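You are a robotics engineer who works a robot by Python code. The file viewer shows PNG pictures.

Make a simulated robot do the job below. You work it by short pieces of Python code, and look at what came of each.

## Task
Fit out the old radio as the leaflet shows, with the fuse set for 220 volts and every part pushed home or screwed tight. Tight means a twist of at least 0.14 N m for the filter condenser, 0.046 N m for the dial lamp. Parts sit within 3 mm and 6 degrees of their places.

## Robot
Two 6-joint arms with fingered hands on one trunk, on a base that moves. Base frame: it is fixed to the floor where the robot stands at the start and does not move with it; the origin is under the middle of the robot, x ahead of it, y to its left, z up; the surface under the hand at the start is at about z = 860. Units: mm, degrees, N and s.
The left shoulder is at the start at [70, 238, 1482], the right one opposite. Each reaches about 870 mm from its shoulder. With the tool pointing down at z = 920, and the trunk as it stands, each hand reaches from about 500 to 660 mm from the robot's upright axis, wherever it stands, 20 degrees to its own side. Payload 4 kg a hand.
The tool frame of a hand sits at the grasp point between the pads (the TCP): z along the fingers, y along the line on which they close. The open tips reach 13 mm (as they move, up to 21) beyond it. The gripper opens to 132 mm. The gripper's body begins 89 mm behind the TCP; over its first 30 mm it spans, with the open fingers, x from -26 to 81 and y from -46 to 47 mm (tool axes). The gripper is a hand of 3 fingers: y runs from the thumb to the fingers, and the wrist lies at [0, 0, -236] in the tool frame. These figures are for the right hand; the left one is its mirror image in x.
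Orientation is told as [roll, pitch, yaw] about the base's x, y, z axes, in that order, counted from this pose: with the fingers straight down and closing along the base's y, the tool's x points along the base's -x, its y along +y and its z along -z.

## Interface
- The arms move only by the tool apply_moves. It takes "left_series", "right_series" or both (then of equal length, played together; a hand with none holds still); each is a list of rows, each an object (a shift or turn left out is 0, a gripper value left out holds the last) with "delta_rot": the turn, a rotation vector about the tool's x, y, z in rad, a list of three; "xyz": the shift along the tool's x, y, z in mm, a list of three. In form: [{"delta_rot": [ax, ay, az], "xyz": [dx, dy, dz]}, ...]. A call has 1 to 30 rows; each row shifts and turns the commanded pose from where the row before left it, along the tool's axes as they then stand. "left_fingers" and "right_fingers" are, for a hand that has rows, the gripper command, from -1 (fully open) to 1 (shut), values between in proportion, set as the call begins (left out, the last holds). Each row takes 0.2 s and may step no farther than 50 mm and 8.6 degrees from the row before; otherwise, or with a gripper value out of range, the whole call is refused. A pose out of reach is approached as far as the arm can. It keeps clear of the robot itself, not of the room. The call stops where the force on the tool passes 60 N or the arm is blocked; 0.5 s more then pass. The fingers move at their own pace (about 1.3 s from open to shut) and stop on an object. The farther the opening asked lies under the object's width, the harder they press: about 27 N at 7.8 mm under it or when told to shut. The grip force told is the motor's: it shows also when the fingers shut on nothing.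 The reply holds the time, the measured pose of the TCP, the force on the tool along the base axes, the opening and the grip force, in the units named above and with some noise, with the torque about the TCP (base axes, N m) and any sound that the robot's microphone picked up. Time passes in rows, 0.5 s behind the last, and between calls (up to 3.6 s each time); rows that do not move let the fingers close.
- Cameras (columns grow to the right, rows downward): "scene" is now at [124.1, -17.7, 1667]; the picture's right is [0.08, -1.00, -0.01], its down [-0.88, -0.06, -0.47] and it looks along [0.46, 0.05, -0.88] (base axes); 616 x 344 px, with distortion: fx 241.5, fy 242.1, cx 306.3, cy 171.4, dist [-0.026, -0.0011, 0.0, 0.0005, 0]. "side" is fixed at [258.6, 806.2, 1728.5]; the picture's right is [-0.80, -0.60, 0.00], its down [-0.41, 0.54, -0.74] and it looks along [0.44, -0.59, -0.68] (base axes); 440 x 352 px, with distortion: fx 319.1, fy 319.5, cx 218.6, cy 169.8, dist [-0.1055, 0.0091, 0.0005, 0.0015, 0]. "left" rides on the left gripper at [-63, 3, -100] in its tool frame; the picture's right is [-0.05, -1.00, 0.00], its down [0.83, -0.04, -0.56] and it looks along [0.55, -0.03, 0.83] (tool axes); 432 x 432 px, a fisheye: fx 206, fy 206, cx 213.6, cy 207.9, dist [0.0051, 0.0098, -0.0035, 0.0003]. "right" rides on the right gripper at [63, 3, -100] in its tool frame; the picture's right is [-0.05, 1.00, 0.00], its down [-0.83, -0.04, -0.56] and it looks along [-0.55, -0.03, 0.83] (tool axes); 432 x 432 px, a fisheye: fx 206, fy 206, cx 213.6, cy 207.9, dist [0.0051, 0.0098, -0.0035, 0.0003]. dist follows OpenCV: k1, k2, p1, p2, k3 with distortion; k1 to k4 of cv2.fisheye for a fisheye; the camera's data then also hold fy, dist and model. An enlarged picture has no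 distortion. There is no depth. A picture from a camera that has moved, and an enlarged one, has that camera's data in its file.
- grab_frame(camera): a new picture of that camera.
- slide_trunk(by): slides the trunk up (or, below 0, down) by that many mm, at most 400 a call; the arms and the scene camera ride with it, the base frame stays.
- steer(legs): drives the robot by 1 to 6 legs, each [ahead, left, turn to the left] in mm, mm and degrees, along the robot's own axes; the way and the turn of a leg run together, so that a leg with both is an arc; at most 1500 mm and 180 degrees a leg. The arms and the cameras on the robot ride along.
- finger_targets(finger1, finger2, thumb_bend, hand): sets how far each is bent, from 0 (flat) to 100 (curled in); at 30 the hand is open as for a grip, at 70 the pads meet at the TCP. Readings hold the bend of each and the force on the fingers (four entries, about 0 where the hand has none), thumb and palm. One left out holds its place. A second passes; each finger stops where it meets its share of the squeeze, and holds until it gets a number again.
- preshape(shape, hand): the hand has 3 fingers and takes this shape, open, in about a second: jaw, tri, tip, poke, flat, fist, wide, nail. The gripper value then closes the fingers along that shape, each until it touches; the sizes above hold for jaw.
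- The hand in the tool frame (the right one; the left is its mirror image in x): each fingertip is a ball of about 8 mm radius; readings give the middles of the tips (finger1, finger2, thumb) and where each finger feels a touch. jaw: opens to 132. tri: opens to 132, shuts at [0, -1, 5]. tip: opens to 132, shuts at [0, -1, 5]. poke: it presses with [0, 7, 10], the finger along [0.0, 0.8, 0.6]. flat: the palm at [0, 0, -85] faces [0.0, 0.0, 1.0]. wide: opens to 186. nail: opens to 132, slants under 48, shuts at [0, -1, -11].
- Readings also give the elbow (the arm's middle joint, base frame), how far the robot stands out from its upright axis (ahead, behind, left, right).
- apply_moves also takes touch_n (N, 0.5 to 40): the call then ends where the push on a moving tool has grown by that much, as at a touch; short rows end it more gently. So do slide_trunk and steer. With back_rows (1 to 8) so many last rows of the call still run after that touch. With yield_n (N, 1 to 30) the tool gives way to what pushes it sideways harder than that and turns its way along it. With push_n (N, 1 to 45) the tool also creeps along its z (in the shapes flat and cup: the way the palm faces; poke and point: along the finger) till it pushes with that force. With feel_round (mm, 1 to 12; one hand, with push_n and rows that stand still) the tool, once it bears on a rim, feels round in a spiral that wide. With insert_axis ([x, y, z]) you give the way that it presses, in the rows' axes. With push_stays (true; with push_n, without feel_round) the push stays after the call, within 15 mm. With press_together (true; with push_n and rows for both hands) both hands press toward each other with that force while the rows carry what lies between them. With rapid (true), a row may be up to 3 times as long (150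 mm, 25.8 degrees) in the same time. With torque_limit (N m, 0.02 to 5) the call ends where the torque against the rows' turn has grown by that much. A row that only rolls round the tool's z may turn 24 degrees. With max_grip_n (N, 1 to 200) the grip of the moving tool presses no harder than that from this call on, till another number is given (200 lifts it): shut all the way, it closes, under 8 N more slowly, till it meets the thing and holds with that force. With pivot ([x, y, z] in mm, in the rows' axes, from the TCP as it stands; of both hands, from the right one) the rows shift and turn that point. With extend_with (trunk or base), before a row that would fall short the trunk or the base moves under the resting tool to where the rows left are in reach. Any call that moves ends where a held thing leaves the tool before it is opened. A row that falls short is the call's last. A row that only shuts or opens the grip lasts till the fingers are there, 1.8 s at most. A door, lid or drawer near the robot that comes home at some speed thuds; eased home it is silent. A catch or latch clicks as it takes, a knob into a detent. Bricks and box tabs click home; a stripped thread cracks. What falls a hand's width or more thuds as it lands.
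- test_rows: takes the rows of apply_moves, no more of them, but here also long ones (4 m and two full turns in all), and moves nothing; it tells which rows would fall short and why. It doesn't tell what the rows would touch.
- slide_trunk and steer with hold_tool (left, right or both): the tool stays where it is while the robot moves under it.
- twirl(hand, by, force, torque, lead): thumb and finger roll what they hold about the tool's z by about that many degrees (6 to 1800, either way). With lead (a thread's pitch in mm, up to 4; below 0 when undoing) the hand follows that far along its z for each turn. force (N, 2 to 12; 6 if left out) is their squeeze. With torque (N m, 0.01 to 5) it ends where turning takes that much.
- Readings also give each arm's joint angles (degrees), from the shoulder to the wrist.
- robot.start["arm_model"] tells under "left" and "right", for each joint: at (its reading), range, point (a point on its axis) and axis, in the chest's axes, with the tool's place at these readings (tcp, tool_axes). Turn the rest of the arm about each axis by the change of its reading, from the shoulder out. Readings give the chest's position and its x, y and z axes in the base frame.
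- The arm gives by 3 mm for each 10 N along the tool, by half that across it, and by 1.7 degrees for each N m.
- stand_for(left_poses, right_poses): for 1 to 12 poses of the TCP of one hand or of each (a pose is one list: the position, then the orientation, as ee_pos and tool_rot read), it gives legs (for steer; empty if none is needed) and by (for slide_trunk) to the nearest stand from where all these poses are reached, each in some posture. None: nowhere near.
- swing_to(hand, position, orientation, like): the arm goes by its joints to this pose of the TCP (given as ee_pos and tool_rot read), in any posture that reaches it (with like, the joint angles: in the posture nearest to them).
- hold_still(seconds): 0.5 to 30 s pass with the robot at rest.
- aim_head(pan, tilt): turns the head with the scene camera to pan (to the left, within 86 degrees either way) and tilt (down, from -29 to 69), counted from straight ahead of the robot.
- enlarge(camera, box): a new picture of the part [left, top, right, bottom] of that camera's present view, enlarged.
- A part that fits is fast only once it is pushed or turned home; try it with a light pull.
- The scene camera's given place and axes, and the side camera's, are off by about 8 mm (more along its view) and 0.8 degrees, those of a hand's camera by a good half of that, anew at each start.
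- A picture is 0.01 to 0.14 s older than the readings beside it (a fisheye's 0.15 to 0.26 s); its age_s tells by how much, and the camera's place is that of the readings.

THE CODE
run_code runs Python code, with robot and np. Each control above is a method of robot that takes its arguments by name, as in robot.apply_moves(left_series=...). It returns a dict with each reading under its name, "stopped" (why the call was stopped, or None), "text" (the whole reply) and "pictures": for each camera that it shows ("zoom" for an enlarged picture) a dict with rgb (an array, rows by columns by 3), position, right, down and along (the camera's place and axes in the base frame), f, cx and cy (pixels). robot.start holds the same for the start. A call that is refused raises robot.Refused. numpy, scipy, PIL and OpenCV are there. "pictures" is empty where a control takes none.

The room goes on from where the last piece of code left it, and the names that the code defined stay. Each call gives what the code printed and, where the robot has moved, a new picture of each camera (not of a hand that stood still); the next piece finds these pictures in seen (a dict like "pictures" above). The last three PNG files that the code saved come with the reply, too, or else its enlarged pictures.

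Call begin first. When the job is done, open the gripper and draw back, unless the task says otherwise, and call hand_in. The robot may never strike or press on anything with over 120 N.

Request:
begin()

```text
The code runs in /workdir/runs/start0.
t: 0.0
left_ee_pos: [556.9, 271.7, 1091.3]
left_tool_rot: [0.1, 0.0, 0.0]
left_force: [0.7, -0.5, -0.4]
left_moment: [0.01, -0.04, 0.0]
left_width: 131.7
left_gripper_force: 0.0
left_shape: jaw
left_bend: [30.0, 30.0, 30.0]
left_finger forces: [0.0, 0.0, 0.0, 0.0, 0.0, 0.0]
left_fingertips: [[-12.2, 73.9, 4.3], [12.4, 73.7, 4.5], [-1.0, -75.9, 4.1]]
left_joint angles: [29.6, 8.0, 0.0, 84.6, 8.3, -114.1, 89.5]
left_elbow: [254.6, 283.6, 1219.6]
right_ee_pos: [594.9, -181.1, 1089.3]
right_tool_rot: [0.0, 0.0, 0.1]
right_force: [0.4, -0.1, -0.4]
right_moment: [-0.01, 0.0, 0.0]
right_width: 131.9
right_gripper_force: 0.1
right_shape: jaw
right_bend: [30.0, 30.0, 30.0]
right_finger forces: [0.0, 0.0, 0.0, 0.0, 0.0, 0.1]
right_fingertips: [[11.8, 73.6, 5.1], [-12.1, 73.5, 4.7], [0.8, -74.5, 3.8]]
right_joint angles: [37.1, -9.7, 0.0, 73.0, -9.1, -110.1, -87.4]
right_elbow: [282.2, -181.6, 1246.6]
trunk travel left (down, up): [-927.0, 13.0]
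robot x, y, heading: [-1.2, -1.4, -0.0]
stands out: [644.0, 235.0, 356.0, 323.0]
chest position: [5.3, -20.7, 1483.3]
chest axes: [[1.0, 0.0, -0.0031], [0.0, 0.9999, 0.0139], [0.0031, -0.0139, 0.9999]]
head pan, tilt: [4.6, 62.1]
at 0 s; pictures: scene, right, left, side
```

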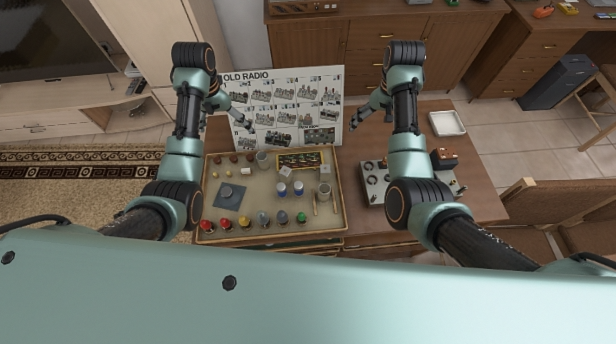

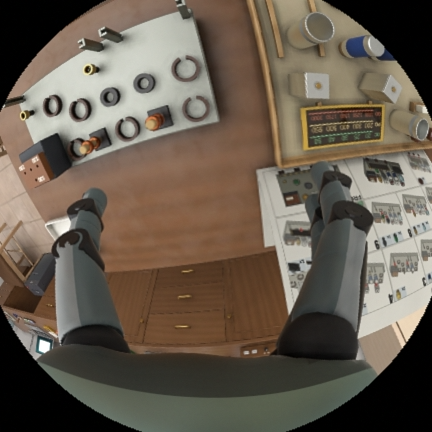

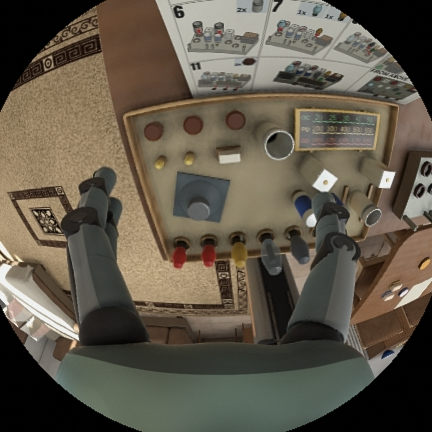

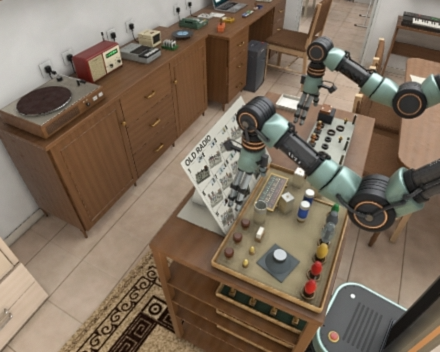

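```python
import time
print(robot.start.keys())
print(robot.start['arm_model'])
r=robot.enlarge(camera='scene', box=[215,60,350,155])
print(r['text'])
print({k:(v if k!='rgb' else v.shape) for k,v in r['pictures']['zoom'].items()})
```

```text
dict_keys(['stopped', 'text', 't', 'left_ee_pos', 'left_tool_rot', 'left_force', 'left_moment', 'left_width', 'left_gripper_force', 'left_shape', 'left_bend', 'left_finger forces', 'left_fingertips', 'left_joint angles', 'left_elbow', 'right_ee_pos', 'right_tool_rot', 'right_force', 'right_moment', 'right_width', 'right_gripper_force', 'right_shape', 'right_bend', 'right_finger forces', 'right_fingertips', 'right_joint angles', 'right_elbow', 'trunk travel left (down, up)', 'robot x, y, heading', 'stands out', 'chest position', 'chest axes', 'head pan, tilt', 'pictures', 'arm_model'])
{'left': {'at': [29.64, 7.96, 0.0, 84.59, 8.33, -114.13, 89.5], 'range': [[-66.0, 170.0], [-23.0, 147.0], [0.0, 0.0], [2.0, 144.0], [-164.0, 164.0], [-115.0, 115.0], [-172.0, 172.0]], 'point': [[65.4, 188.5, -4.2], [65.4, 258.2, -5.2], [112.7, 270.4, -88.0], [249.2, 299.0, -266.3], [353.3, 304.6, -251.6], [548.5, 308.6, -162.8], [548.8, 307.2, -217.8]], 'axis': [[0.0, -0.9999, 0.0139], [0.8676, 0.0069, 0.4973], [0.0, 0.0, 0.0], [0.0688, -0.992, -0.1063], [-0.9101, -0.0188, -0.4139], [0.0089, -0.9996, 0.0258], [-0.0059, 0.0257, 0.9997]], 'slides': [False, False, False, False, False, False, False], 'tcp': [549.9, 302.6, -399.0], 'tool_axes': [[-1.0, -0.0003, -0.0059], [-0.0001, 0.9997, -0.0257], [0.0059, -0.0257, -0.9997]]}, 'right': {'at': [37.05, -9.71, 0.0, 73.01, -9.07, -110.12, -87.37], 'range': [[-66.0, 170.0], [-23.0, 147.0], [0.0, 0.0], [2.0, 144.0], [-164.0, 164.0], [-115.0, 115.0], [-172.0, 172.0]], 'point': [[65.3, -147.3, 0.5], [65.3, -217.0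, 1.5], [122.7, -201.9, -74.2], [280.3, -166.3, -232.7], [384.9, -156.4, -225.4], [585.6, -144.8, -150.6], [586.0, -146.3, -205.6]], 'axis': [[0.0, -0.9999, 0.0139], [-0.7962, -0.0084, -0.605], [0.0, 0.0, 0.0], [0.102, -0.9875, -0.1205], [0.9357, 0.0541, 0.3486], [0.0475, -0.9985, 0.0275], [0.0063, -0.0272, -0.9996]], 'slides': [False, False, False, False, False, False, False], 'tcp': [587.1, -151.2, -386.8], 'tool_axes': [[-1.0, -0.0017, -0.0063], [-0.0015, 0.9996, -0.0272], [0.0063, -0.0272, -0.9996]]}}
3.61 times; it has an f, cx and cy of its own
{'position': array([ 124.1,  -17.7, 1667. ]), 'right': array([ 0.0795, -0.9967, -0.0141]), 'down': array([-0.8827, -0.0638, -0.4655]), 'along': array([ 0.4631,  0.0495, -0.8849]), 'f': 872.7, 'cx': 395.3, 'cy': 405.5, 'age_s': 0.126, 'rgb': (346, 616, 3)}
at 0 s; pictures: 002_zoom.png
```

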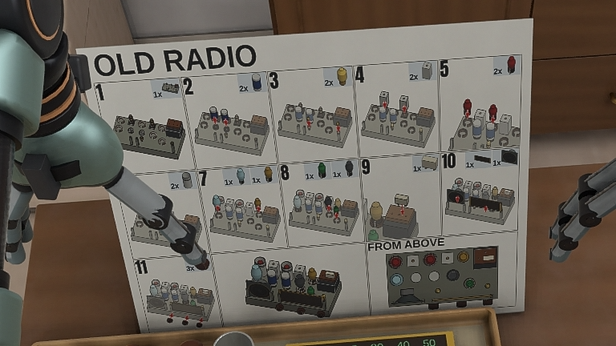

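```python
from PIL import Image
import cv2
def zoom(cam, box, name=None):
    r=robot.enlarge(camera=cam, box=box)
    p=r['pictures']['zoom']
    if name: Image.fromarray(p['rgb']).save(name)
    return p
a=zoom('scene',[225,68,290,108],'a.png')
b=zoom('scene',[282,64,347,104],'b.png')
c=zoom('scene',[282,110,347,150],'c.png')
print(a['f'],a['rgb'].shape)
```

```text
2059.4 (346, 616, 3)
at 0 s; pictures: a.png, b.png, c.png
```

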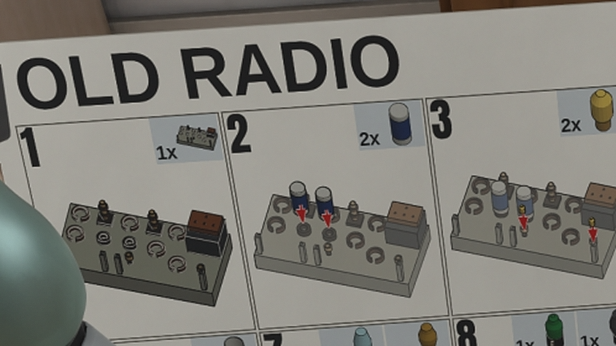

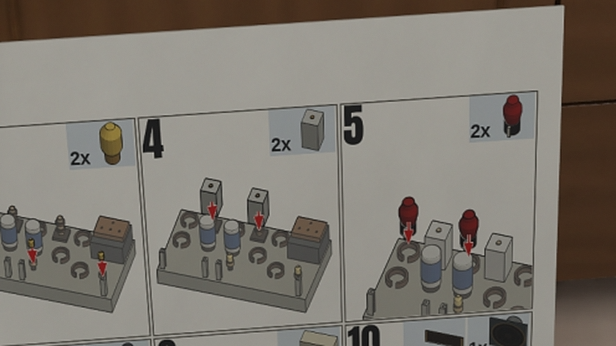

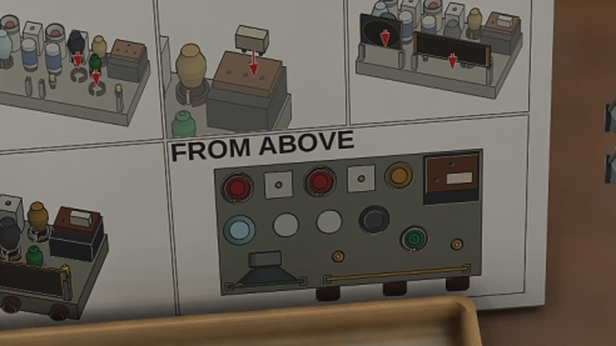

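```python
helpers = r'''
import numpy as np, cv2, json, time
from PIL import Image, ImageDraw
from scipy.spatial.transform import Rotation as Rot
np.set_printoptions(precision=2, suppress=True, linewidth=160)
R0=np.diag([-1.,1,-1])
def R_of(rpy): return Rot.from_euler('xyz',rpy,degrees=True).as_matrix()@R0
def rpy_of(R): return Rot.from_matrix(R@R0).as_euler('xyz',degrees=True)
def upd(r):
    global S
    for k,v in r.items():
        if k not in('pictures',): S[k]=v
    return r
def pos(h): return np.array(S[h+'_ee_pos'],float)
def rot(h): return R_of(S[h+'_tool_rot'])
def brief(h,r=None):
    r=r or S
    print(h,'t',r['t'],'pos',r[h+'_ee_pos'],'rot',r[h+'_tool_rot'],'F',r[h+'_force'],'M',r[h+'_moment'],'w',r[h+'_width'],'g',r[h+'_gripper_force'],'stop',r.get('stopped'))
def extra(r):
    keys=[k for k in r.keys()]
    out=[]
    for l in r['text'].split('\n'):
        k=l.split(':')[0]
        if k in keys and k not in ('sound','sounds','heard'): continue
        out.append(l)
    print('   |',' / '.join(out))
def mkrows(p0,Ra,p1,Rb,step=40,astep=7.5,n=None):
    rv=Rot.from_matrix(Ra.T@Rb).as_rotvec()
    d=np.array(p1,float)-p0
    if n is None:
        n=int(max(1,np.ceil(np.linalg.norm(d)/step),np.ceil(np.degrees(np.linalg.norm(rv))/astep)))
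    rows=[];R=Ra.copy()
    dR=Rot.from_rotvec(rv/n).as_matrix()
    for i in range(n):
        rows.append({'xyz':(R.T@(d/n)).tolist(),'delta_rot':(rv/n).tolist()})
        R=R@dR
    return rows
def am(h,rows,fingers=None,**kw):
    a={h+'_series':rows}
    if fingers is not None: a[h+'_fingers']=float(fingers)
    a.update(kw)
    return upd(robot.apply_moves(**a))
def still(n=1): return [{'xyz':[0,0,0]} for _ in range(n)]
def goto(h,p=None,rpy=None,R=None,step=40,astep=7.5,fingers=None,quiet=False,**kw):
    p=pos(h) if p is None else np.array(p,float)
    if R is None: R=rot(h) if rpy is None else R_of(rpy)
    rows=mkrows(pos(h),rot(h),p,R,step,astep)
    while rows:
        r=am(h,rows[:30],fingers,**kw); rows=rows[30:]
        if r['stopped']: break
    if not quiet or r['stopped']: brief(h,r); extra(r)
    return r
def zoom(cam, box, name=None):
    r=robot.enlarge(camera=cam, box=[float(b) for b in box])
    p=r['pictures']['zoom']
    if name: Image.fromarray(p['rgb']).save(name)
    return p
def grab(cam,name=None):
    p=robot.grab_frame(camera=cam)['pictures'][cam]
    if name: Image.fromarray(p['rgb']).save(name)
    return p
'''
open('/workdir/helpers.py','w').write(helpers)
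exec(helpers)
S=dict(robot.start)
r=goto('left',[520,470,1150],[0,0,0])
r=goto('right',[520,-480,1150],[0,0,0])
print(r['text'])
print({k:(v if k!='rgb' else v.shape) for k,v in r['pictures']['right'].items()})
print({k:(v if k!='rgb' else v.shape) for k,v in r['pictures']['scene'].items()})
```

```text
left t 1.4 pos [552.9, 296.1, 1095.4] rot [-0.1, -0.5, 0.0] F [0.3, -0.2, -0.2] M [-0.02, -0.02, -0.01] w 131.7 g 0.0 stop None
   | 
right t 3.1 pos [574.4, -258.1, 1105.9] rot [0.1, 0.1, 0.0] F [-0.1, 0.1, -0.1] M [0.02, -0.02, -0.04] w 131.9 g 0.0 stop None
   | 
t: 3.1
left_ee_pos: [553.0, 296.2, 1092.8]
left_tool_rot: [-0.1, -0.4, 0.0]
left_force: [-0.1, 0.4, -1.2]
left_moment: [0.03, 0.02, 0.01]
left_width: 131.7
left_gripper_force: 0.1
left_shape: jaw
left_bend: [30.0, 30.0, 30.0]
left_finger forces: [0.0, 0.0, 0.0, 0.0, 0.0, 0.0]
left_fingertips: [[-12.2, 73.9, 4.3], [12.4, 73.7, 4.5], [-1.0, -75.9, 4.1]]
left_joint angles: [28.9, 12.0, 0.0, 85.6, 12.6, -114.0, 89.5]
left_elbow: [245.5, 304.3, 1223.3]
right_ee_pos: [574.4, -258.1, 1105.9]
right_tool_rot: [0.1, 0.1, 0.0]
right_force: [-0.1, 0.1, -0.1]
right_moment: [0.02, -0.02, -0.04]
right_width: 131.9
right_gripper_force: 0.0
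right_shape: jaw
right_bend: [30.0, 30.0, 30.0]
right_finger forces: [0.0, 0.0, 0.0, 0.0, 0.1, 0.0]
right_fingertips: [[11.8, 73.6, 5.1], [-12.1, 73.5, 4.7], [0.8, -74.5, 3.8]]
right_joint angles: [34.0, 0.3, 0.0, 82.3, -0.5, -116.1, -90.4]
right_elbow: [273.3, -240.8, 1232.0]
right hand out of reach, approached as far as the arm can: row 3 (row 3: joint 5 at its end (1 is at the shoulder); short by 37.0 mm and 0.0 degrees)
right joints allow a turn about the tool's z of: [260.0, -80.0]
trunk travel left (down, up): [-927.0, 13.0]
robot x, y, heading: [-1.2, -1.4, -0.0]
stands out: [639.0, 235.0, 380.0, 344.0]
chest position: [5.2, -20.4, 1483.3]
chest axes: [[1.0, 0.0, -0.0031], [0.0, 0.9999, 0.0137], [0.0031, -0.0137, 0.9999]]
head pan, tilt: [4.6, 62.1]
Traceback (most recent call last):
  File "code3", line 70, in <module>
    print({k:(v if k!='rgb' else v.shape) for k,v in r['pictures']['right'].items()})
                                                     ~~~~~~~~~~~~~^^^^^^^^^
KeyError: 'right'
at 3 s; pictures: scene, right, left, side
```

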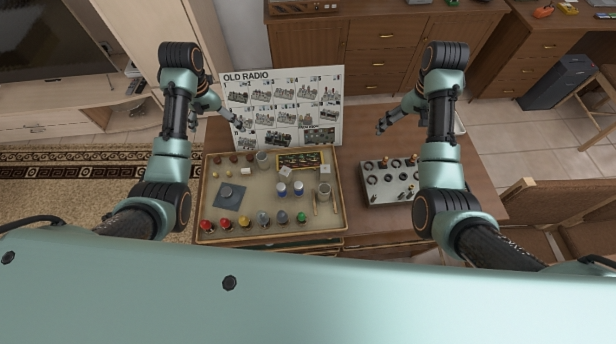

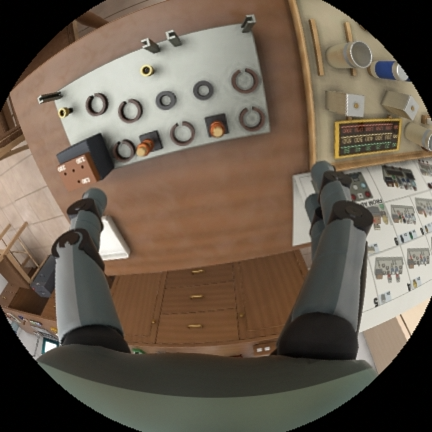

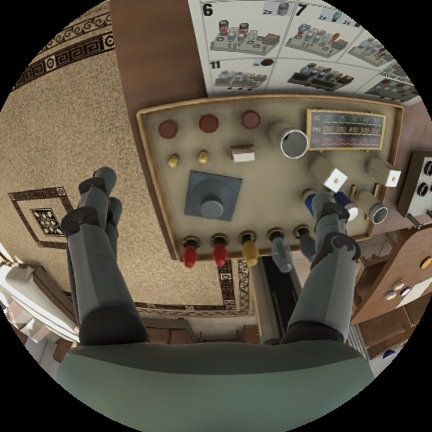

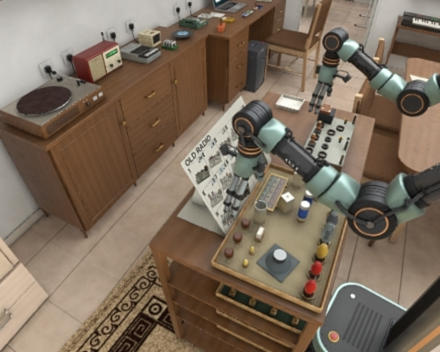

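```python
a=zoom('scene',[222,100,272,130],'a.png')
b=zoom('scene',[268,97,318,127],'b.png')
c=zoom('scene',[295,95,345,125],'c.png')
print(seen.keys())
print({k:(v if k!='rgb' else v.shape) for k,v in seen['right'].items()})
print({k:(v if k!='rgb' else v.shape) for k,v in seen['scene'].items()})
print({k:(v if k!='rgb' else v.shape) for k,v in seen['side'].items()})
```

```text
dict_keys(['scene', 'right', 'left', 'side'])
{'position': array([ 510.9, -253.5, 1205. ]), 'right': array([0.05, 1.  , 0.  ]), 'down': array([ 0.83, -0.04,  0.55]), 'along': array([ 0.55, -0.03, -0.83]), 'f': 206.0, 'cx': 213.6, 'cy': 207.9, 'fy': 206.0, 'dist': array([ 0.01,  0.01, -0.  ,  0.  ]), 'model': 'fisheye', 'age_s': 0.179, 'rgb': (432, 432, 3)}
{'position': array([ 124.1,  -17.3, 1667. ]), 'right': array([ 0.08, -1.  , -0.01]), 'down': array([-0.88, -0.06, -0.47]), 'along': array([ 0.46,  0.05, -0.88]), 'f': 241.5, 'cx': 306.3, 'cy': 171.4, 'fy': 242.1, 'dist': array([-0.03, -0.  ,  0.  ,  0.  ,  0.  ]), 'model': 'radial', 'age_s': 0.108, 'rgb': (344, 616, 3)}
{'position': array([ 258.6,  806.2, 1728.5]), 'right': array([-0.8, -0.6,  0. ]), 'down': array([-0.41,  0.54, -0.74]), 'along': array([ 0.44, -0.59, -0.68]), 'f': 319.1, 'cx': 218.6, 'cy': 169.8, 'fy': 319.5, 'dist': array([-0.11,  0.01,  0.  ,  0.  ,  0.  ]), 'model': 'radial', 'age_s': 0.125, 'rgb': (352, 440, 3)}
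at 3 s; pictures: a.png, b.png, c.png
```

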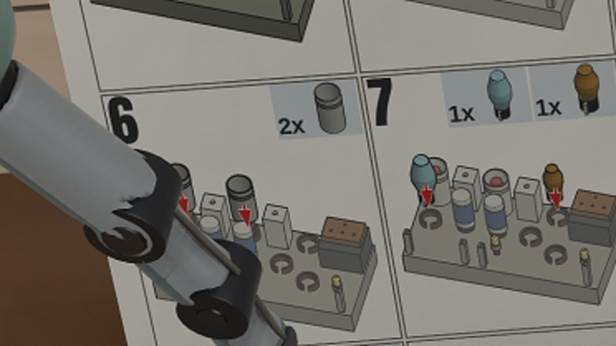

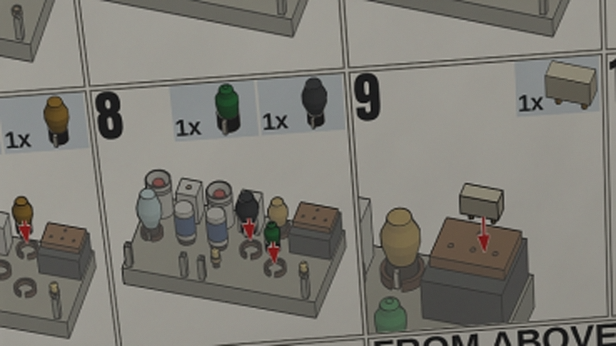

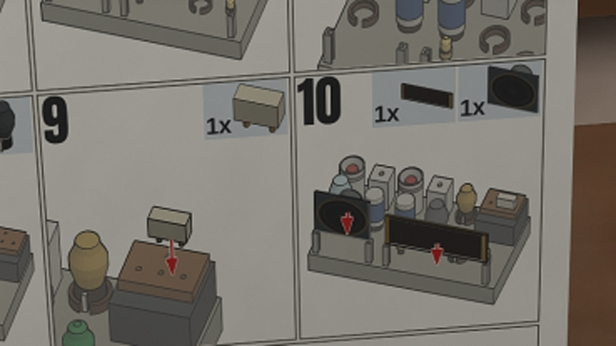

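```python
a=zoom('left',[195,0,285,60],'a.png')
b=zoom('left',[195,45,285,105],'b.png')
c=zoom('scene',[255,122,305,152],'c.png')
print({k:(v if k!='rgb' else v.shape) for k,v in a.items()})
```

```text
{'position': array([ 614.3,  299. , 1194.5]), 'right': array([ 0.05, -1.  ,  0.  ]), 'down': array([-0.83, -0.04,  0.55]), 'along': array([-0.55, -0.03, -0.84]), 'f': 546.9, 'cx': 97.8, 'cy': 907.8, 'age_s': 0.245, 'rgb': (432, 432, 3)}
at 3 s; pictures: a.png, b.png, c.png
```

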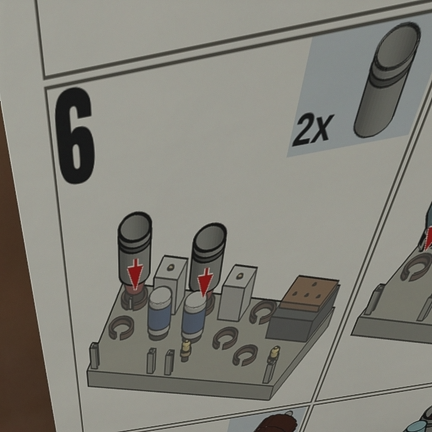

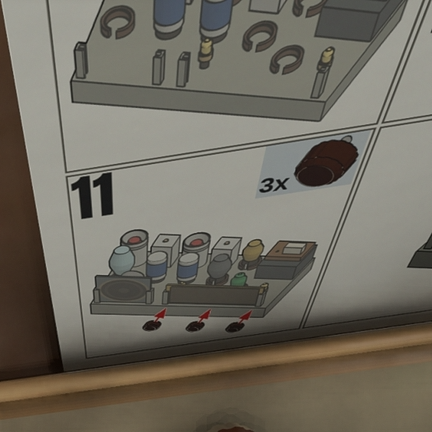

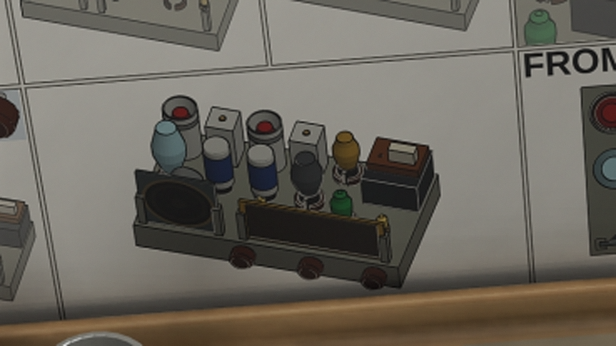

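```python
a=zoom('scene',[190,140,355,250],'a.png')
b=zoom('scene',[195,145,280,195],'b.png')
c=zoom('scene',[255,145,345,200],'c.png')
```

```text
at 3 s; pictures: a.png, b.png, c.png
```

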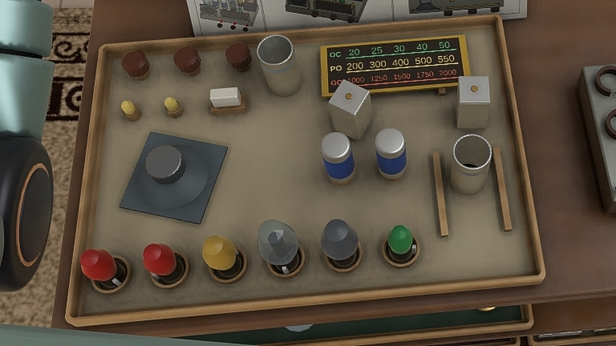

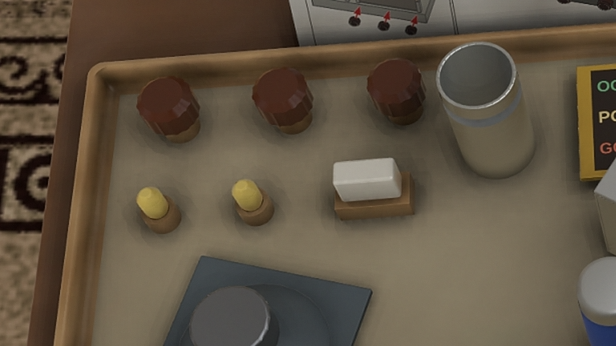

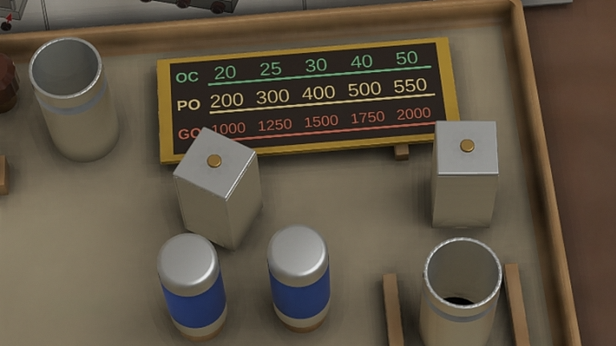

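```python
a=zoom('scene',[195,195,320,245],'a.png')
b=zoom('right',[130,5,280,155],'b.png')
c=zoom('right',[30,60,170,200],'c.png')
```

```text
at 3 s; pictures: a.png, b.png, c.png
```

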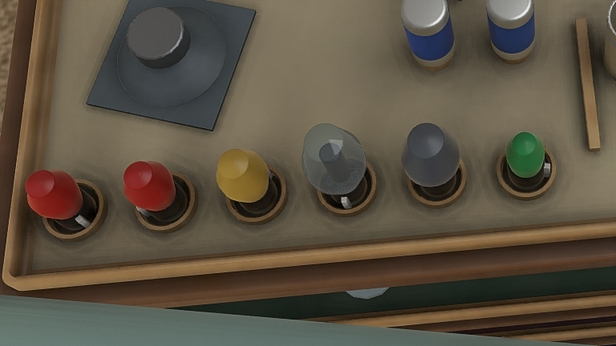

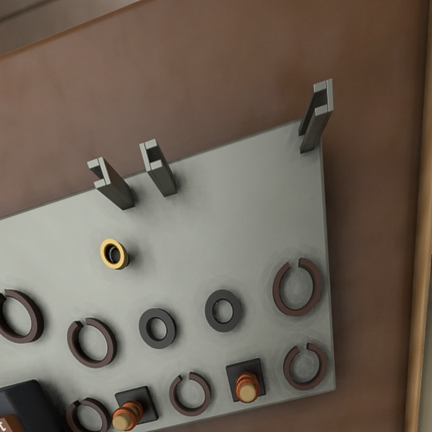

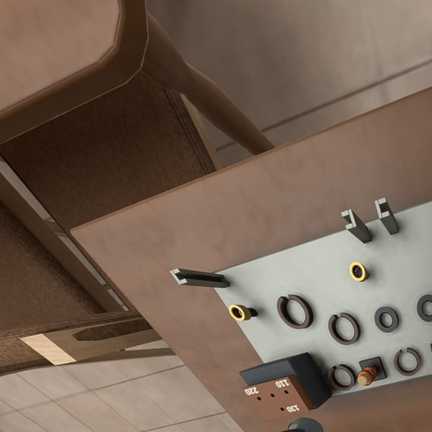

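```python
h2=r'''
def camR(p):
    M=np.array([p['right'],p['down'],p['along']],float)
    U,_,Vt=np.linalg.svd(M); return U@Vt
def proj(p,X):
    X=np.atleast_2d(np.array(X,float)); c=(X-np.array(p['position']))@camR(p).T
    fx=p['f'];fy=p.get('fy',fx); m=p.get('model')
    if m=='fisheye':
        r=np.hypot(c[:,0],c[:,1])+1e-12; th=np.arctan2(r,c[:,2]); k=p['dist']
        td=th*(1+k[0]*th**2+k[1]*th**4+k[2]*th**6+k[3]*th**8)
        x=c[:,0]/r*td;y=c[:,1]/r*td
    else:
        x=c[:,0]/c[:,2];y=c[:,1]/c[:,2]
        if m=='radial':
            k1,k2,p1,p2,k3=p['dist'];r2=x*x+y*y;g=1+k1*r2+k2*r2**2+k3*r2**3
            x,y=x*g+2*p1*x*y+p2*(r2+2*x*x), y*g+p1*(r2+2*y*y)+2*p2*x*y
    return np.stack([fx*x+p['cx'],fy*y+p['cy']],1)
def ray(p,uv):
    uv=np.atleast_2d(np.array(uv,float)); fx=p['f'];fy=p.get('fy',fx); m=p.get('model')
    x=(uv[:,0]-p['cx'])/fx;y=(uv[:,1]-p['cy'])/fy
    if m=='fisheye':
        td=np.hypot(x,y)+1e-12;th=td.copy();k=p['dist']
        for _ in range(12): th=td/(1+k[0]*th**2+k[1]*th**4+k[2]*th**6+k[3]*th**8)
        c=np.stack([x/td*np.sin(th),y/td*np.sin(th),np.cos(th)],1)
    else:
        if m=='radial':
            q=cv2.undistortPoints(np.stack([x,y],1)[:,None,:],np.eye(3),np.array(p['dist'],float))[:,0];x,y=q[:,0],q[:,1]
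        c=np.stack([x,y,np.ones_like(x)],1);c/=np.linalg.norm(c,axis=1)[:,None]
    return c@camR(p)
def onz(p,uv,z):
    d=ray(p,uv);o=np.array(p['position'],float)
    X=o+d*((z-o[2])/d[:,2])[:,None]
    return X[0] if np.ndim(uv)==1 else X
def tri(obs):
    A=np.zeros((3,3));b=np.zeros(3);L=[]
    for p,uv in obs:
        d=ray(p,uv)[0];o=np.array(p['position'],float);M=np.eye(3)-np.outer(d,d);A+=M;b+=M@o;L.append((M,o))
    X=np.linalg.solve(A,b)
    return X,np.array([np.linalg.norm(M@(X-o)) for M,o in L])
def ortho(p,xr,yr,z,s=2.0,grid=50,name=None):
    # top view: up = +x, left = +y
    H=int((xr[1]-xr[0])*s);W=int((yr[1]-yr[0])*s)
    xs=xr[1]-(np.arange(H))/s;ys=yr[1]-(np.arange(W))/s
    XX,YY=np.meshgrid(xs,ys,indexing='ij')
    uv=proj(p,np.stack([XX.ravel(),YY.ravel(),np.full(XX.size,z)],1)).reshape(H,W,2).astype(np.float32)
    im=cv2.remap(p['rgb'],uv[...,0],uv[...,1],cv2.INTER_CUBIC)
    if grid:
        im=im.copy()
        for x in np.arange(np.ceil(xr[0]/grid)*grid,xr[1],grid):
            v=int(round((xr[1]-x)*s));ov=im.copy();cv2.line(ov,(0,v),(W,v),(0,255,255),1);im=cv2.addWeighted(im,.7,ov,.3,0);cv2.putText(im,'%g'%x,(2,v-2),0,0.38,(255,255,0),1,cv2.LINE_AA)
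        for y in np.arange(np.ceil(yr[0]/grid)*grid,yr[1],grid):
            u=int(round((yr[1]-y)*s));ov=im.copy();cv2.line(ov,(u,0),(u,H),(0,255,255),1);im=cv2.addWeighted(im,.7,ov,.3,0);cv2.putText(im,'%g'%y,(u+2,11),0,0.38,(255,255,0),1,cv2.LINE_AA)
    if name: Image.fromarray(im).save(name)
    return im
AM=robot.start['arm_model']
def fk_chest(h,q,links=False):
    m=AM[h];R=np.eye(3);t=np.zeros(3);pts=[]
    for i in range(7):
        a=np.array(m['axis'][i]);p=np.array(m['point'][i]);pts.append(R@p+t)
        if np.linalg.norm(a)<.5: continue
        Ri=Rot.from_rotvec(a/np.linalg.norm(a)*np.radians(q[i]-m['at'][i])).as_matrix()
        t=t+R@(p-Ri@p);R=R@Ri
    P=R@np.array(m['tcp'])+t;RR=R@np.array(m['tool_axes']).T
    return (P,RR,pts) if links else (P,RR)
def fk(h,q,cp=None,cR=None):
    cp=np.array(S['chest position']) if cp is None else cp
    cR=np.array(S['chest axes']).T if cR is None else cR
    P,R=fk_chest(h,q);return cp+cR@P,cR@R
from scipy.optimize import least_squares
IDX=[0,1,3,4,5,6]
def ik(h,P,R,q0=None,cp=None,cR=None):
    q0=np.array(S[h+'_joint angles'] if q0 is None else q0,float)
    rg=np.array(AM[h]['range'])[IDX]
    def full(x):
        q=np.zeros(7);q[IDX]=x;return q
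    def f(x):
        p,r=fk(h,full(x),cp,cR)
        return np.r_[p-P,300*Rot.from_matrix(r@R.T).as_rotvec()]
    x0=np.clip(q0[IDX],rg[:,0]+.01,rg[:,1]-.01)
    s=least_squares(f,x0,bounds=(rg[:,0],rg[:,1]),max_nfev=40)
    return full(s.x),np.linalg.norm(s.fun)
'''
open('/workdir/h2.py','w').write(h2)
exec(h2)
for h in('left','right'):
    p,R=fk(h,S[h+'_joint angles']);print(p,pos(h),rpy_of(R),S[h+'_tool_rot'])
sc=zoom('scene',[185,90,520,255])
ortho(sc,[250,850],[-650,450],860,s=1.0,name='a.png');
ortho(seen['right'],[300,700],[-500,0],880,s=1.8,name='b.png');
ortho(seen['left'],[250,700],[0,450],860,s=1.8,name='c.png');
```

```text
[ 549.66  311.74 1089.84] [ 553.   296.2 1092.8] [-0.96 -0.61  0.07] [-0.1, -0.4, 0.0]
[ 571.48 -242.53 1109.28] [ 574.4 -258.1 1105.9] [-0.71 -0.2   0.01] [0.1, 0.1, 0.0]
at 3 s; pictures: a.png, b.png, c.png
```

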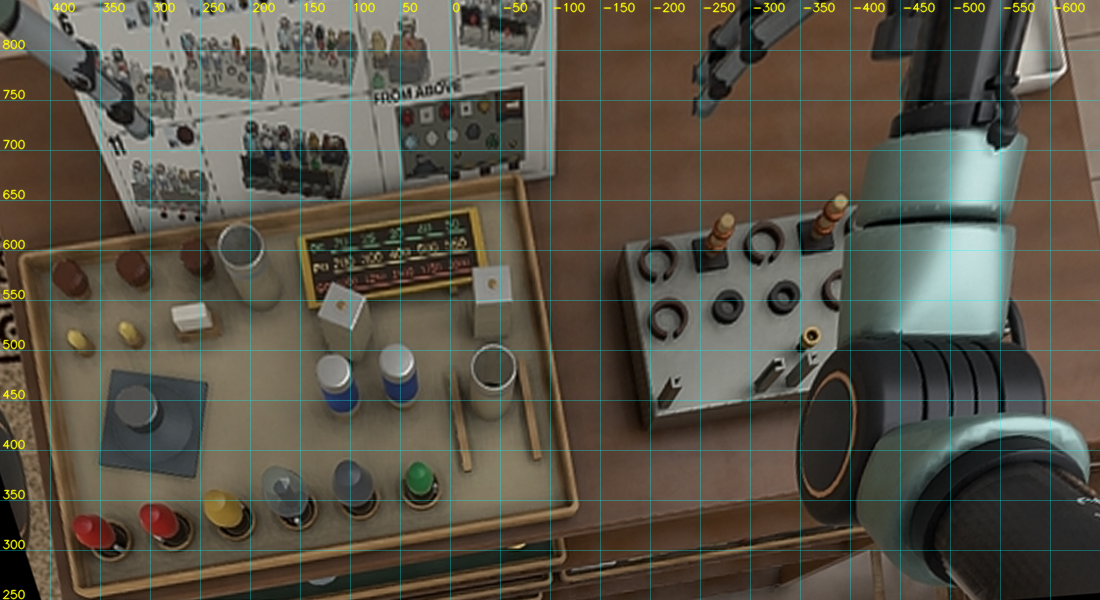

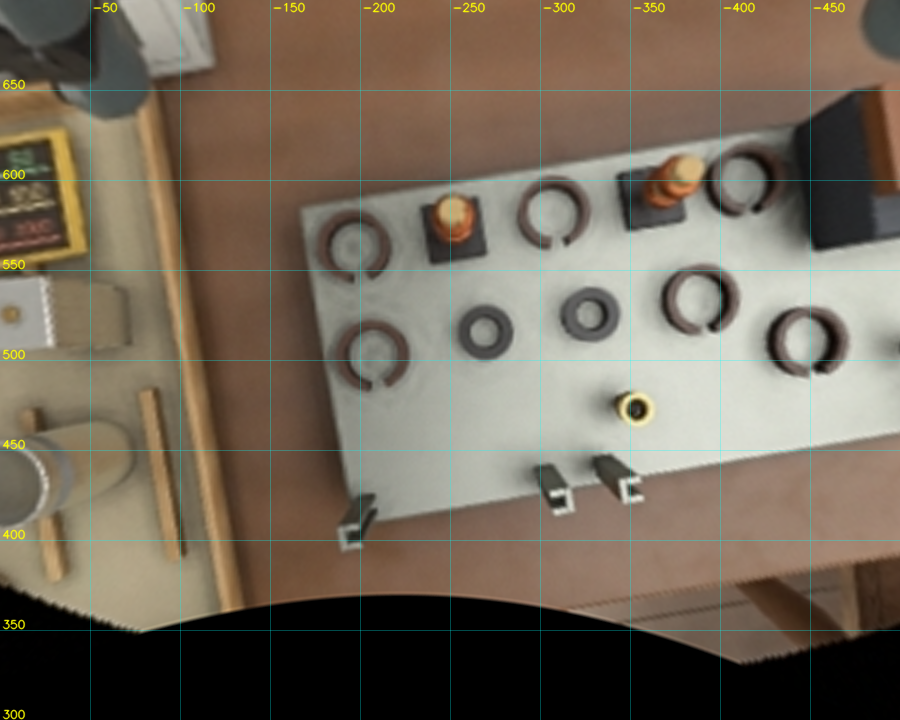

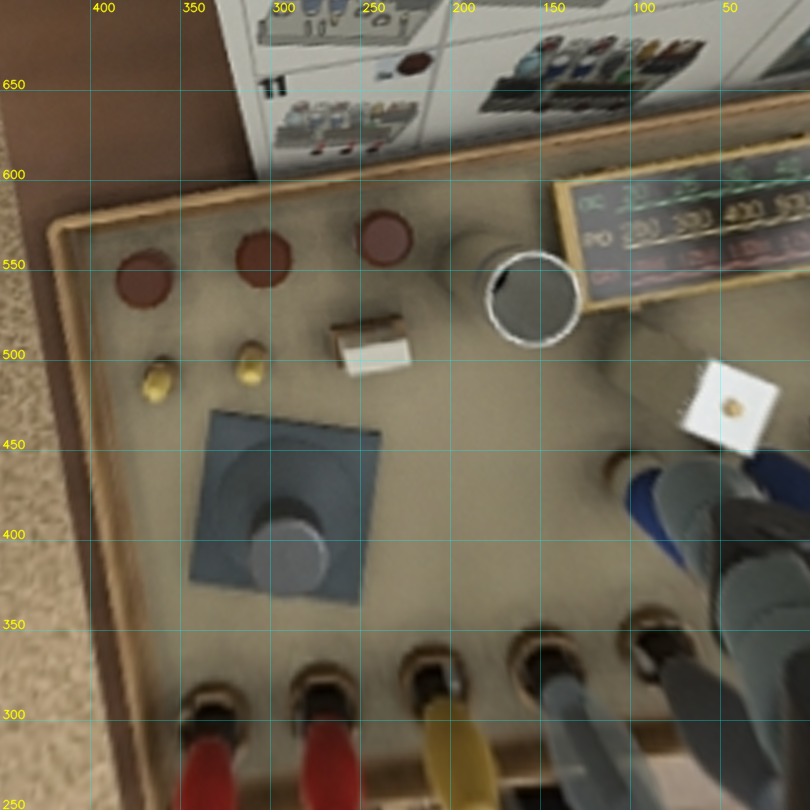

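```python
def test(h,p,rpy=None,R=None):
    R=R_of(rpy) if R is None else R
    rows=mkrows(pos(h),rot(h),p,R,step=100,astep=20)
    r=robot.test_rows(**{h+'_series':rows})
    return r
r=test('right',[450,-250,1000],[0,0,0]);print(r)
for p in ([350,-250,950],[300,-250,950],[350,-50,950],[450,0,950],[450,100,950],[550,0,950],[600,-400,950],[450,-500,950]):
    print(p,test('right',p,[0,0,0])['text'])
```

```text
{'stopped': None, 'text': 'every row is in reach\nright fingertips at the last pose, as now bent (base frame): [[438.0, -175.0, 994.0], [462.0, -175.0, 994.0], [451.0, -324.0, 995.0]]', 'every row is in reach': '', 'right fingertips at the last pose, as now bent (base frame)': [[438.0, -175.0, 994.0], [462.0, -175.0, 994.0], [451.0, -324.0, 995.0]], 'pictures': {}}
[350, -250, 950] every row is in reach
right fingertips at the last pose, as now bent (base frame): [[339.0, -175.0, 943.0], [363.0, -175.0, 944.0], [351.0, -324.0, 945.0]]
[300, -250, 950] right hand would fall short: row 1 (row 1: joint 5 at its end (1 is at the shoulder); short by 59.0 mm and 0.0 degrees; another posture of the arm reaches the last pose; with extend_with the robot looks for a place from which the rows are in reach)
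right fingertips at the last pose, as now bent (base frame): [[289.0, -175.0, 943.0], [313.0, -175.0, 943.0], [301.0, -324.0, 945.0]]
[350, -50, 950] right hand would fall short: row 2, 3, 4 (row 2: the arm would meet the robot's body; short by 74.0 mm and 0.0 degrees; no clear posture reaches the last pose from here; it does with the base 0.0 mm ahead and 200.0 to the left; with extend_with the robot looks for a place from which the rows are in reach)
right fingertips at the last pose, as now bent (base frame): [[339.0, 25.0, 943.0], [363.0, 25.0, 943.0], [351.0, -124.0, 944.0]]
[450, 0, 950] right hand would fall short: row 2, 3, 4 (row 2: the arm would meet the robot's body; short by 67.0 mm and 0.0 degrees; no clear posture reaches the last pose from here; it does with the base 0.0 mm ahead and 200.0 to the left; with extend_with the robot looks for a place from which the rows are in reach)
right fingertips at the last pose, as now bent (base frame): [[439.0, 75.0, 943.0], [463.0, 75.0, 944.0], [451.0, -74.0, 945.0]]
[450, 100, 950] right hand would fall short: row 2, 3, 4, 5 (row 2: the arm would meet the robot's body; short by 70.0 mm and 0.0 degrees; no clear posture reaches the last pose from here; it does with the base 0.0 mm ahead and 300.0 to the left; with extend_with the robot looks for a place from which the rows are in reach)
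right fingertips at the last pose, as now bent (base frame): [[438.0, 175.0, 943.0], [462.0, 175.0, 943.0], [451.0, 26.0, 945.0]]
[550, 0, 950] right hand would fall short: row 2, 3, 4 (row 2: the arm would meet the robot's body; short by 34.0 mm and 0.0 degrees; no clear posture reaches the last pose from here; it does with the base 0.0 mm ahead and 200.0 to the left; with extend_with the robot looks for a place from which the rows are in reach)
right fingertips at the last pose, as now bent (base frame): [[539.0, 75.0, 944.0], [563.0, 75.0, 944.0], [551.0, -74.0, 945.0]]
[600, -400, 950] every row is in reach
right fingertips at the last pose, as now bent (base frame): [[589.0, -325.0, 945.0], [613.0, -325.0, 945.0], [601.0, -474.0, 947.0]]
[450, -500, 950] every row is in reach
right fingertips at the last pose, as now bent (base frame): [[439.0, -425.0, 945.0], [463.0, -425.0, 945.0], [451.0, -574.0, 946.0]]
at 3 s; pictures: scene, side
```

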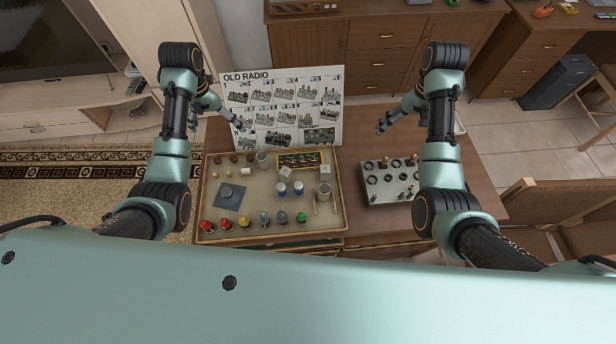

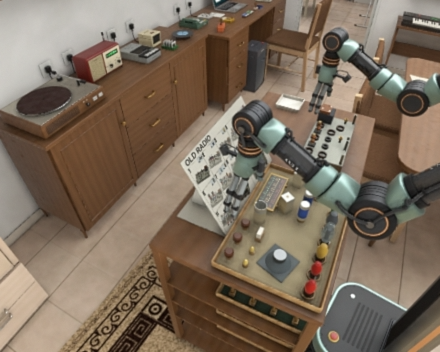

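```python
r=upd(robot.aim_head(pan=70,tilt=55)); a=grab('scene','a.png')
r=upd(robot.aim_head(pan=-70,tilt=55)); b=grab('scene','b.png')
r=upd(robot.aim_head(pan=0,tilt=60))
c=zoom('side',[240,172,440,352],'c.png')
```

```text
at 9 s; pictures: scene, side, a.png, b.png, c.png
```

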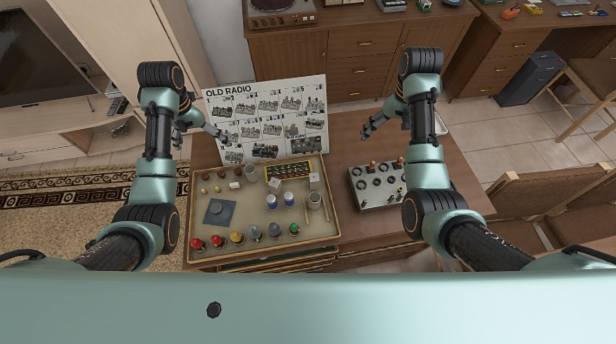

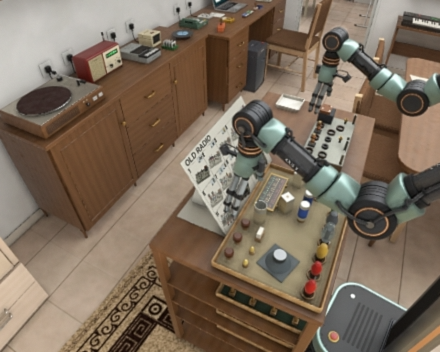

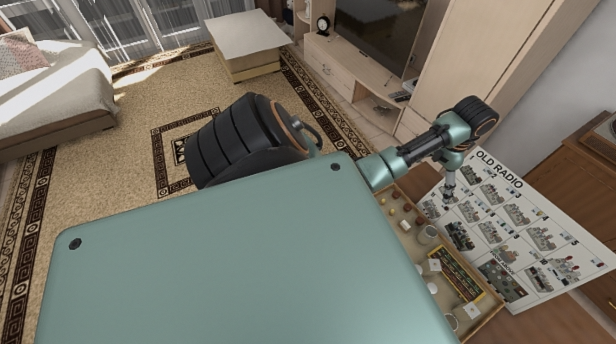

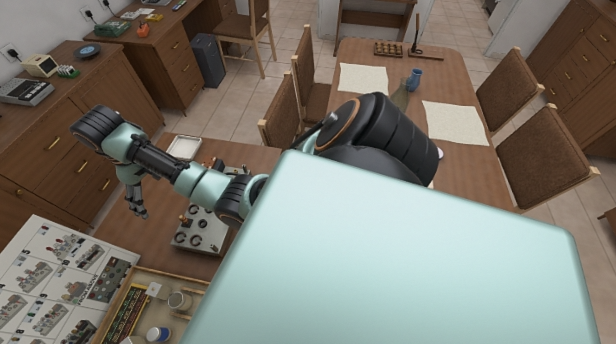

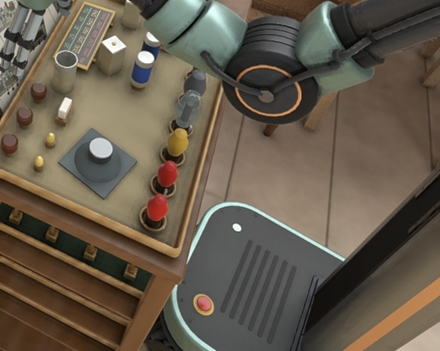

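```python
sd=grab('side'); sc=grab('scene')
print('base outline (z=250)',onz(c,[[200,210],[240,203],[340,250],[168,300],[172,335]],250))
print('base outline (z=300)',onz(c,[[200,210],[240,203],[340,250],[168,300],[172,335]],300))
print('table corner',onz(c,[[185,280],[240,70]],850))
print('dining table',onz(b,[[330,100],[340,40],[465,50],[515,210]],750))
print('chair near',onz(b,[[262,122],[285,75]],900), onz(sc,[[492,180],[600,165]],900))
print('work table right corner',onz(sc,[[490,225],[440,108]],850))
d=zoom('side',[300,0,440,130],'a.png')
d=zoom('side',[330,170,440,280],'b.png')
```

```text
base outline (z=250) [[ 245.93 -130.56  250.  ]
 [ 165.26 -216.33  250.  ]
 [ -86.2  -243.83  250.  ]
 [ 220.61  137.33  250.  ]
 [ 181.44  203.3   250.  ]]
base outline (z=300) [[ 246.36  -98.88  300.  ]
 [ 168.42 -181.75  300.  ]
 [ -74.54 -208.32  300.  ]
 [ 221.9   159.95  300.  ]
 [ 184.05  223.69  300.  ]]
table corner [[227.34 367.67 850.  ]
 [299.24 -82.04 850.  ]]
dining table [[  342.6  -1203.14   750.  ]
 [  469.79 -1877.62   750.  ]
 [ -411.21 -2068.82   750.  ]
 [ -601.14  -804.44   750.  ]]
chair near [[  545.23  -775.03   900.  ]
 [  585.83 -1136.18   900.  ]] [[  524.64  -682.86   900.  ]
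 [  584.25 -1134.07   900.  ]]
work table right corner [[ 374.69 -651.82  850.  ]
 [ 924.2  -627.5   850.  ]]
at 9 s; pictures: a.png, b.png
```

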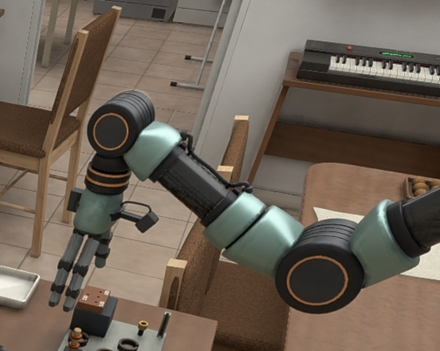

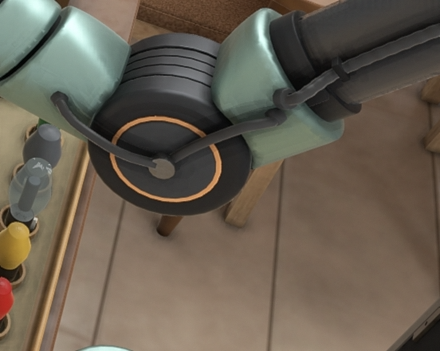

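```python
r=upd(robot.steer(legs=[[-50,0,0],[0,0,8.3],[0,-70,0]]))
print(r['text'])
```

```text
t: 12.0
left_ee_pos: [465.7, 297.7, 1095.2]
left_tool_rot: [0.3, -0.1, 8.2]
left_force: [0.1, 0.1, 0.5]
left_moment: [0.02, -0.01, -0.01]
left_width: 131.7
left_gripper_force: 0.1
left_shape: jaw
left_bend: [30.0, 30.0, 30.0]
left_finger forces: [0.0, 0.1, 0.1, 0.1, 0.1, 0.1]
left_fingertips: [[-12.2, 73.9, 4.3], [12.4, 73.7, 4.5], [-1.0, -75.9, 4.1]]
left_joint angles: [29.1, 11.8, 0.0, 85.5, 12.3, -114.2, 89.4]
left_elbow: [162.6, 266.0, 1224.5]
right_ee_pos: [566.1, -249.7, 1103.9]
right_tool_rot: [0.3, -0.3, 8.2]
right_force: [1.4, -0.2, -1.3]
right_moment: [0.03, 0.02, 0.0]
right_width: 131.9
right_gripper_force: 0.1
right_shape: jaw
right_bend: [30.0, 30.0, 30.0]
right_finger forces: [0.0, 0.0, 0.1, 0.0, 0.1, 0.0]
right_fingertips: [[11.8, 73.6, 5.1], [-12.1, 73.5, 4.7], [0.8, -74.5, 3.8]]
right_joint angles: [33.8, 0.4, 0.0, 82.7, -0.5, -116.0, -90.4]
right_elbow: [262.0, -269.3, 1233.2]
trunk travel left (down, up): [-927.0, 13.0]
robot x, y, heading: [-39.7, -70.2, 8.6]
stands out: [639.0, 255.0, 375.0, 349.0]
chest position: [-31.5, -96.4, 1483.1]
chest axes: [[0.9898, 0.1424, -0.0031], [-0.1423, 0.9897, 0.0181], [0.0057, -0.0175, 0.9998]]
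head pan, tilt: [-0.1, 60.1]
at 12 s; pictures: scene, right, left, side
```

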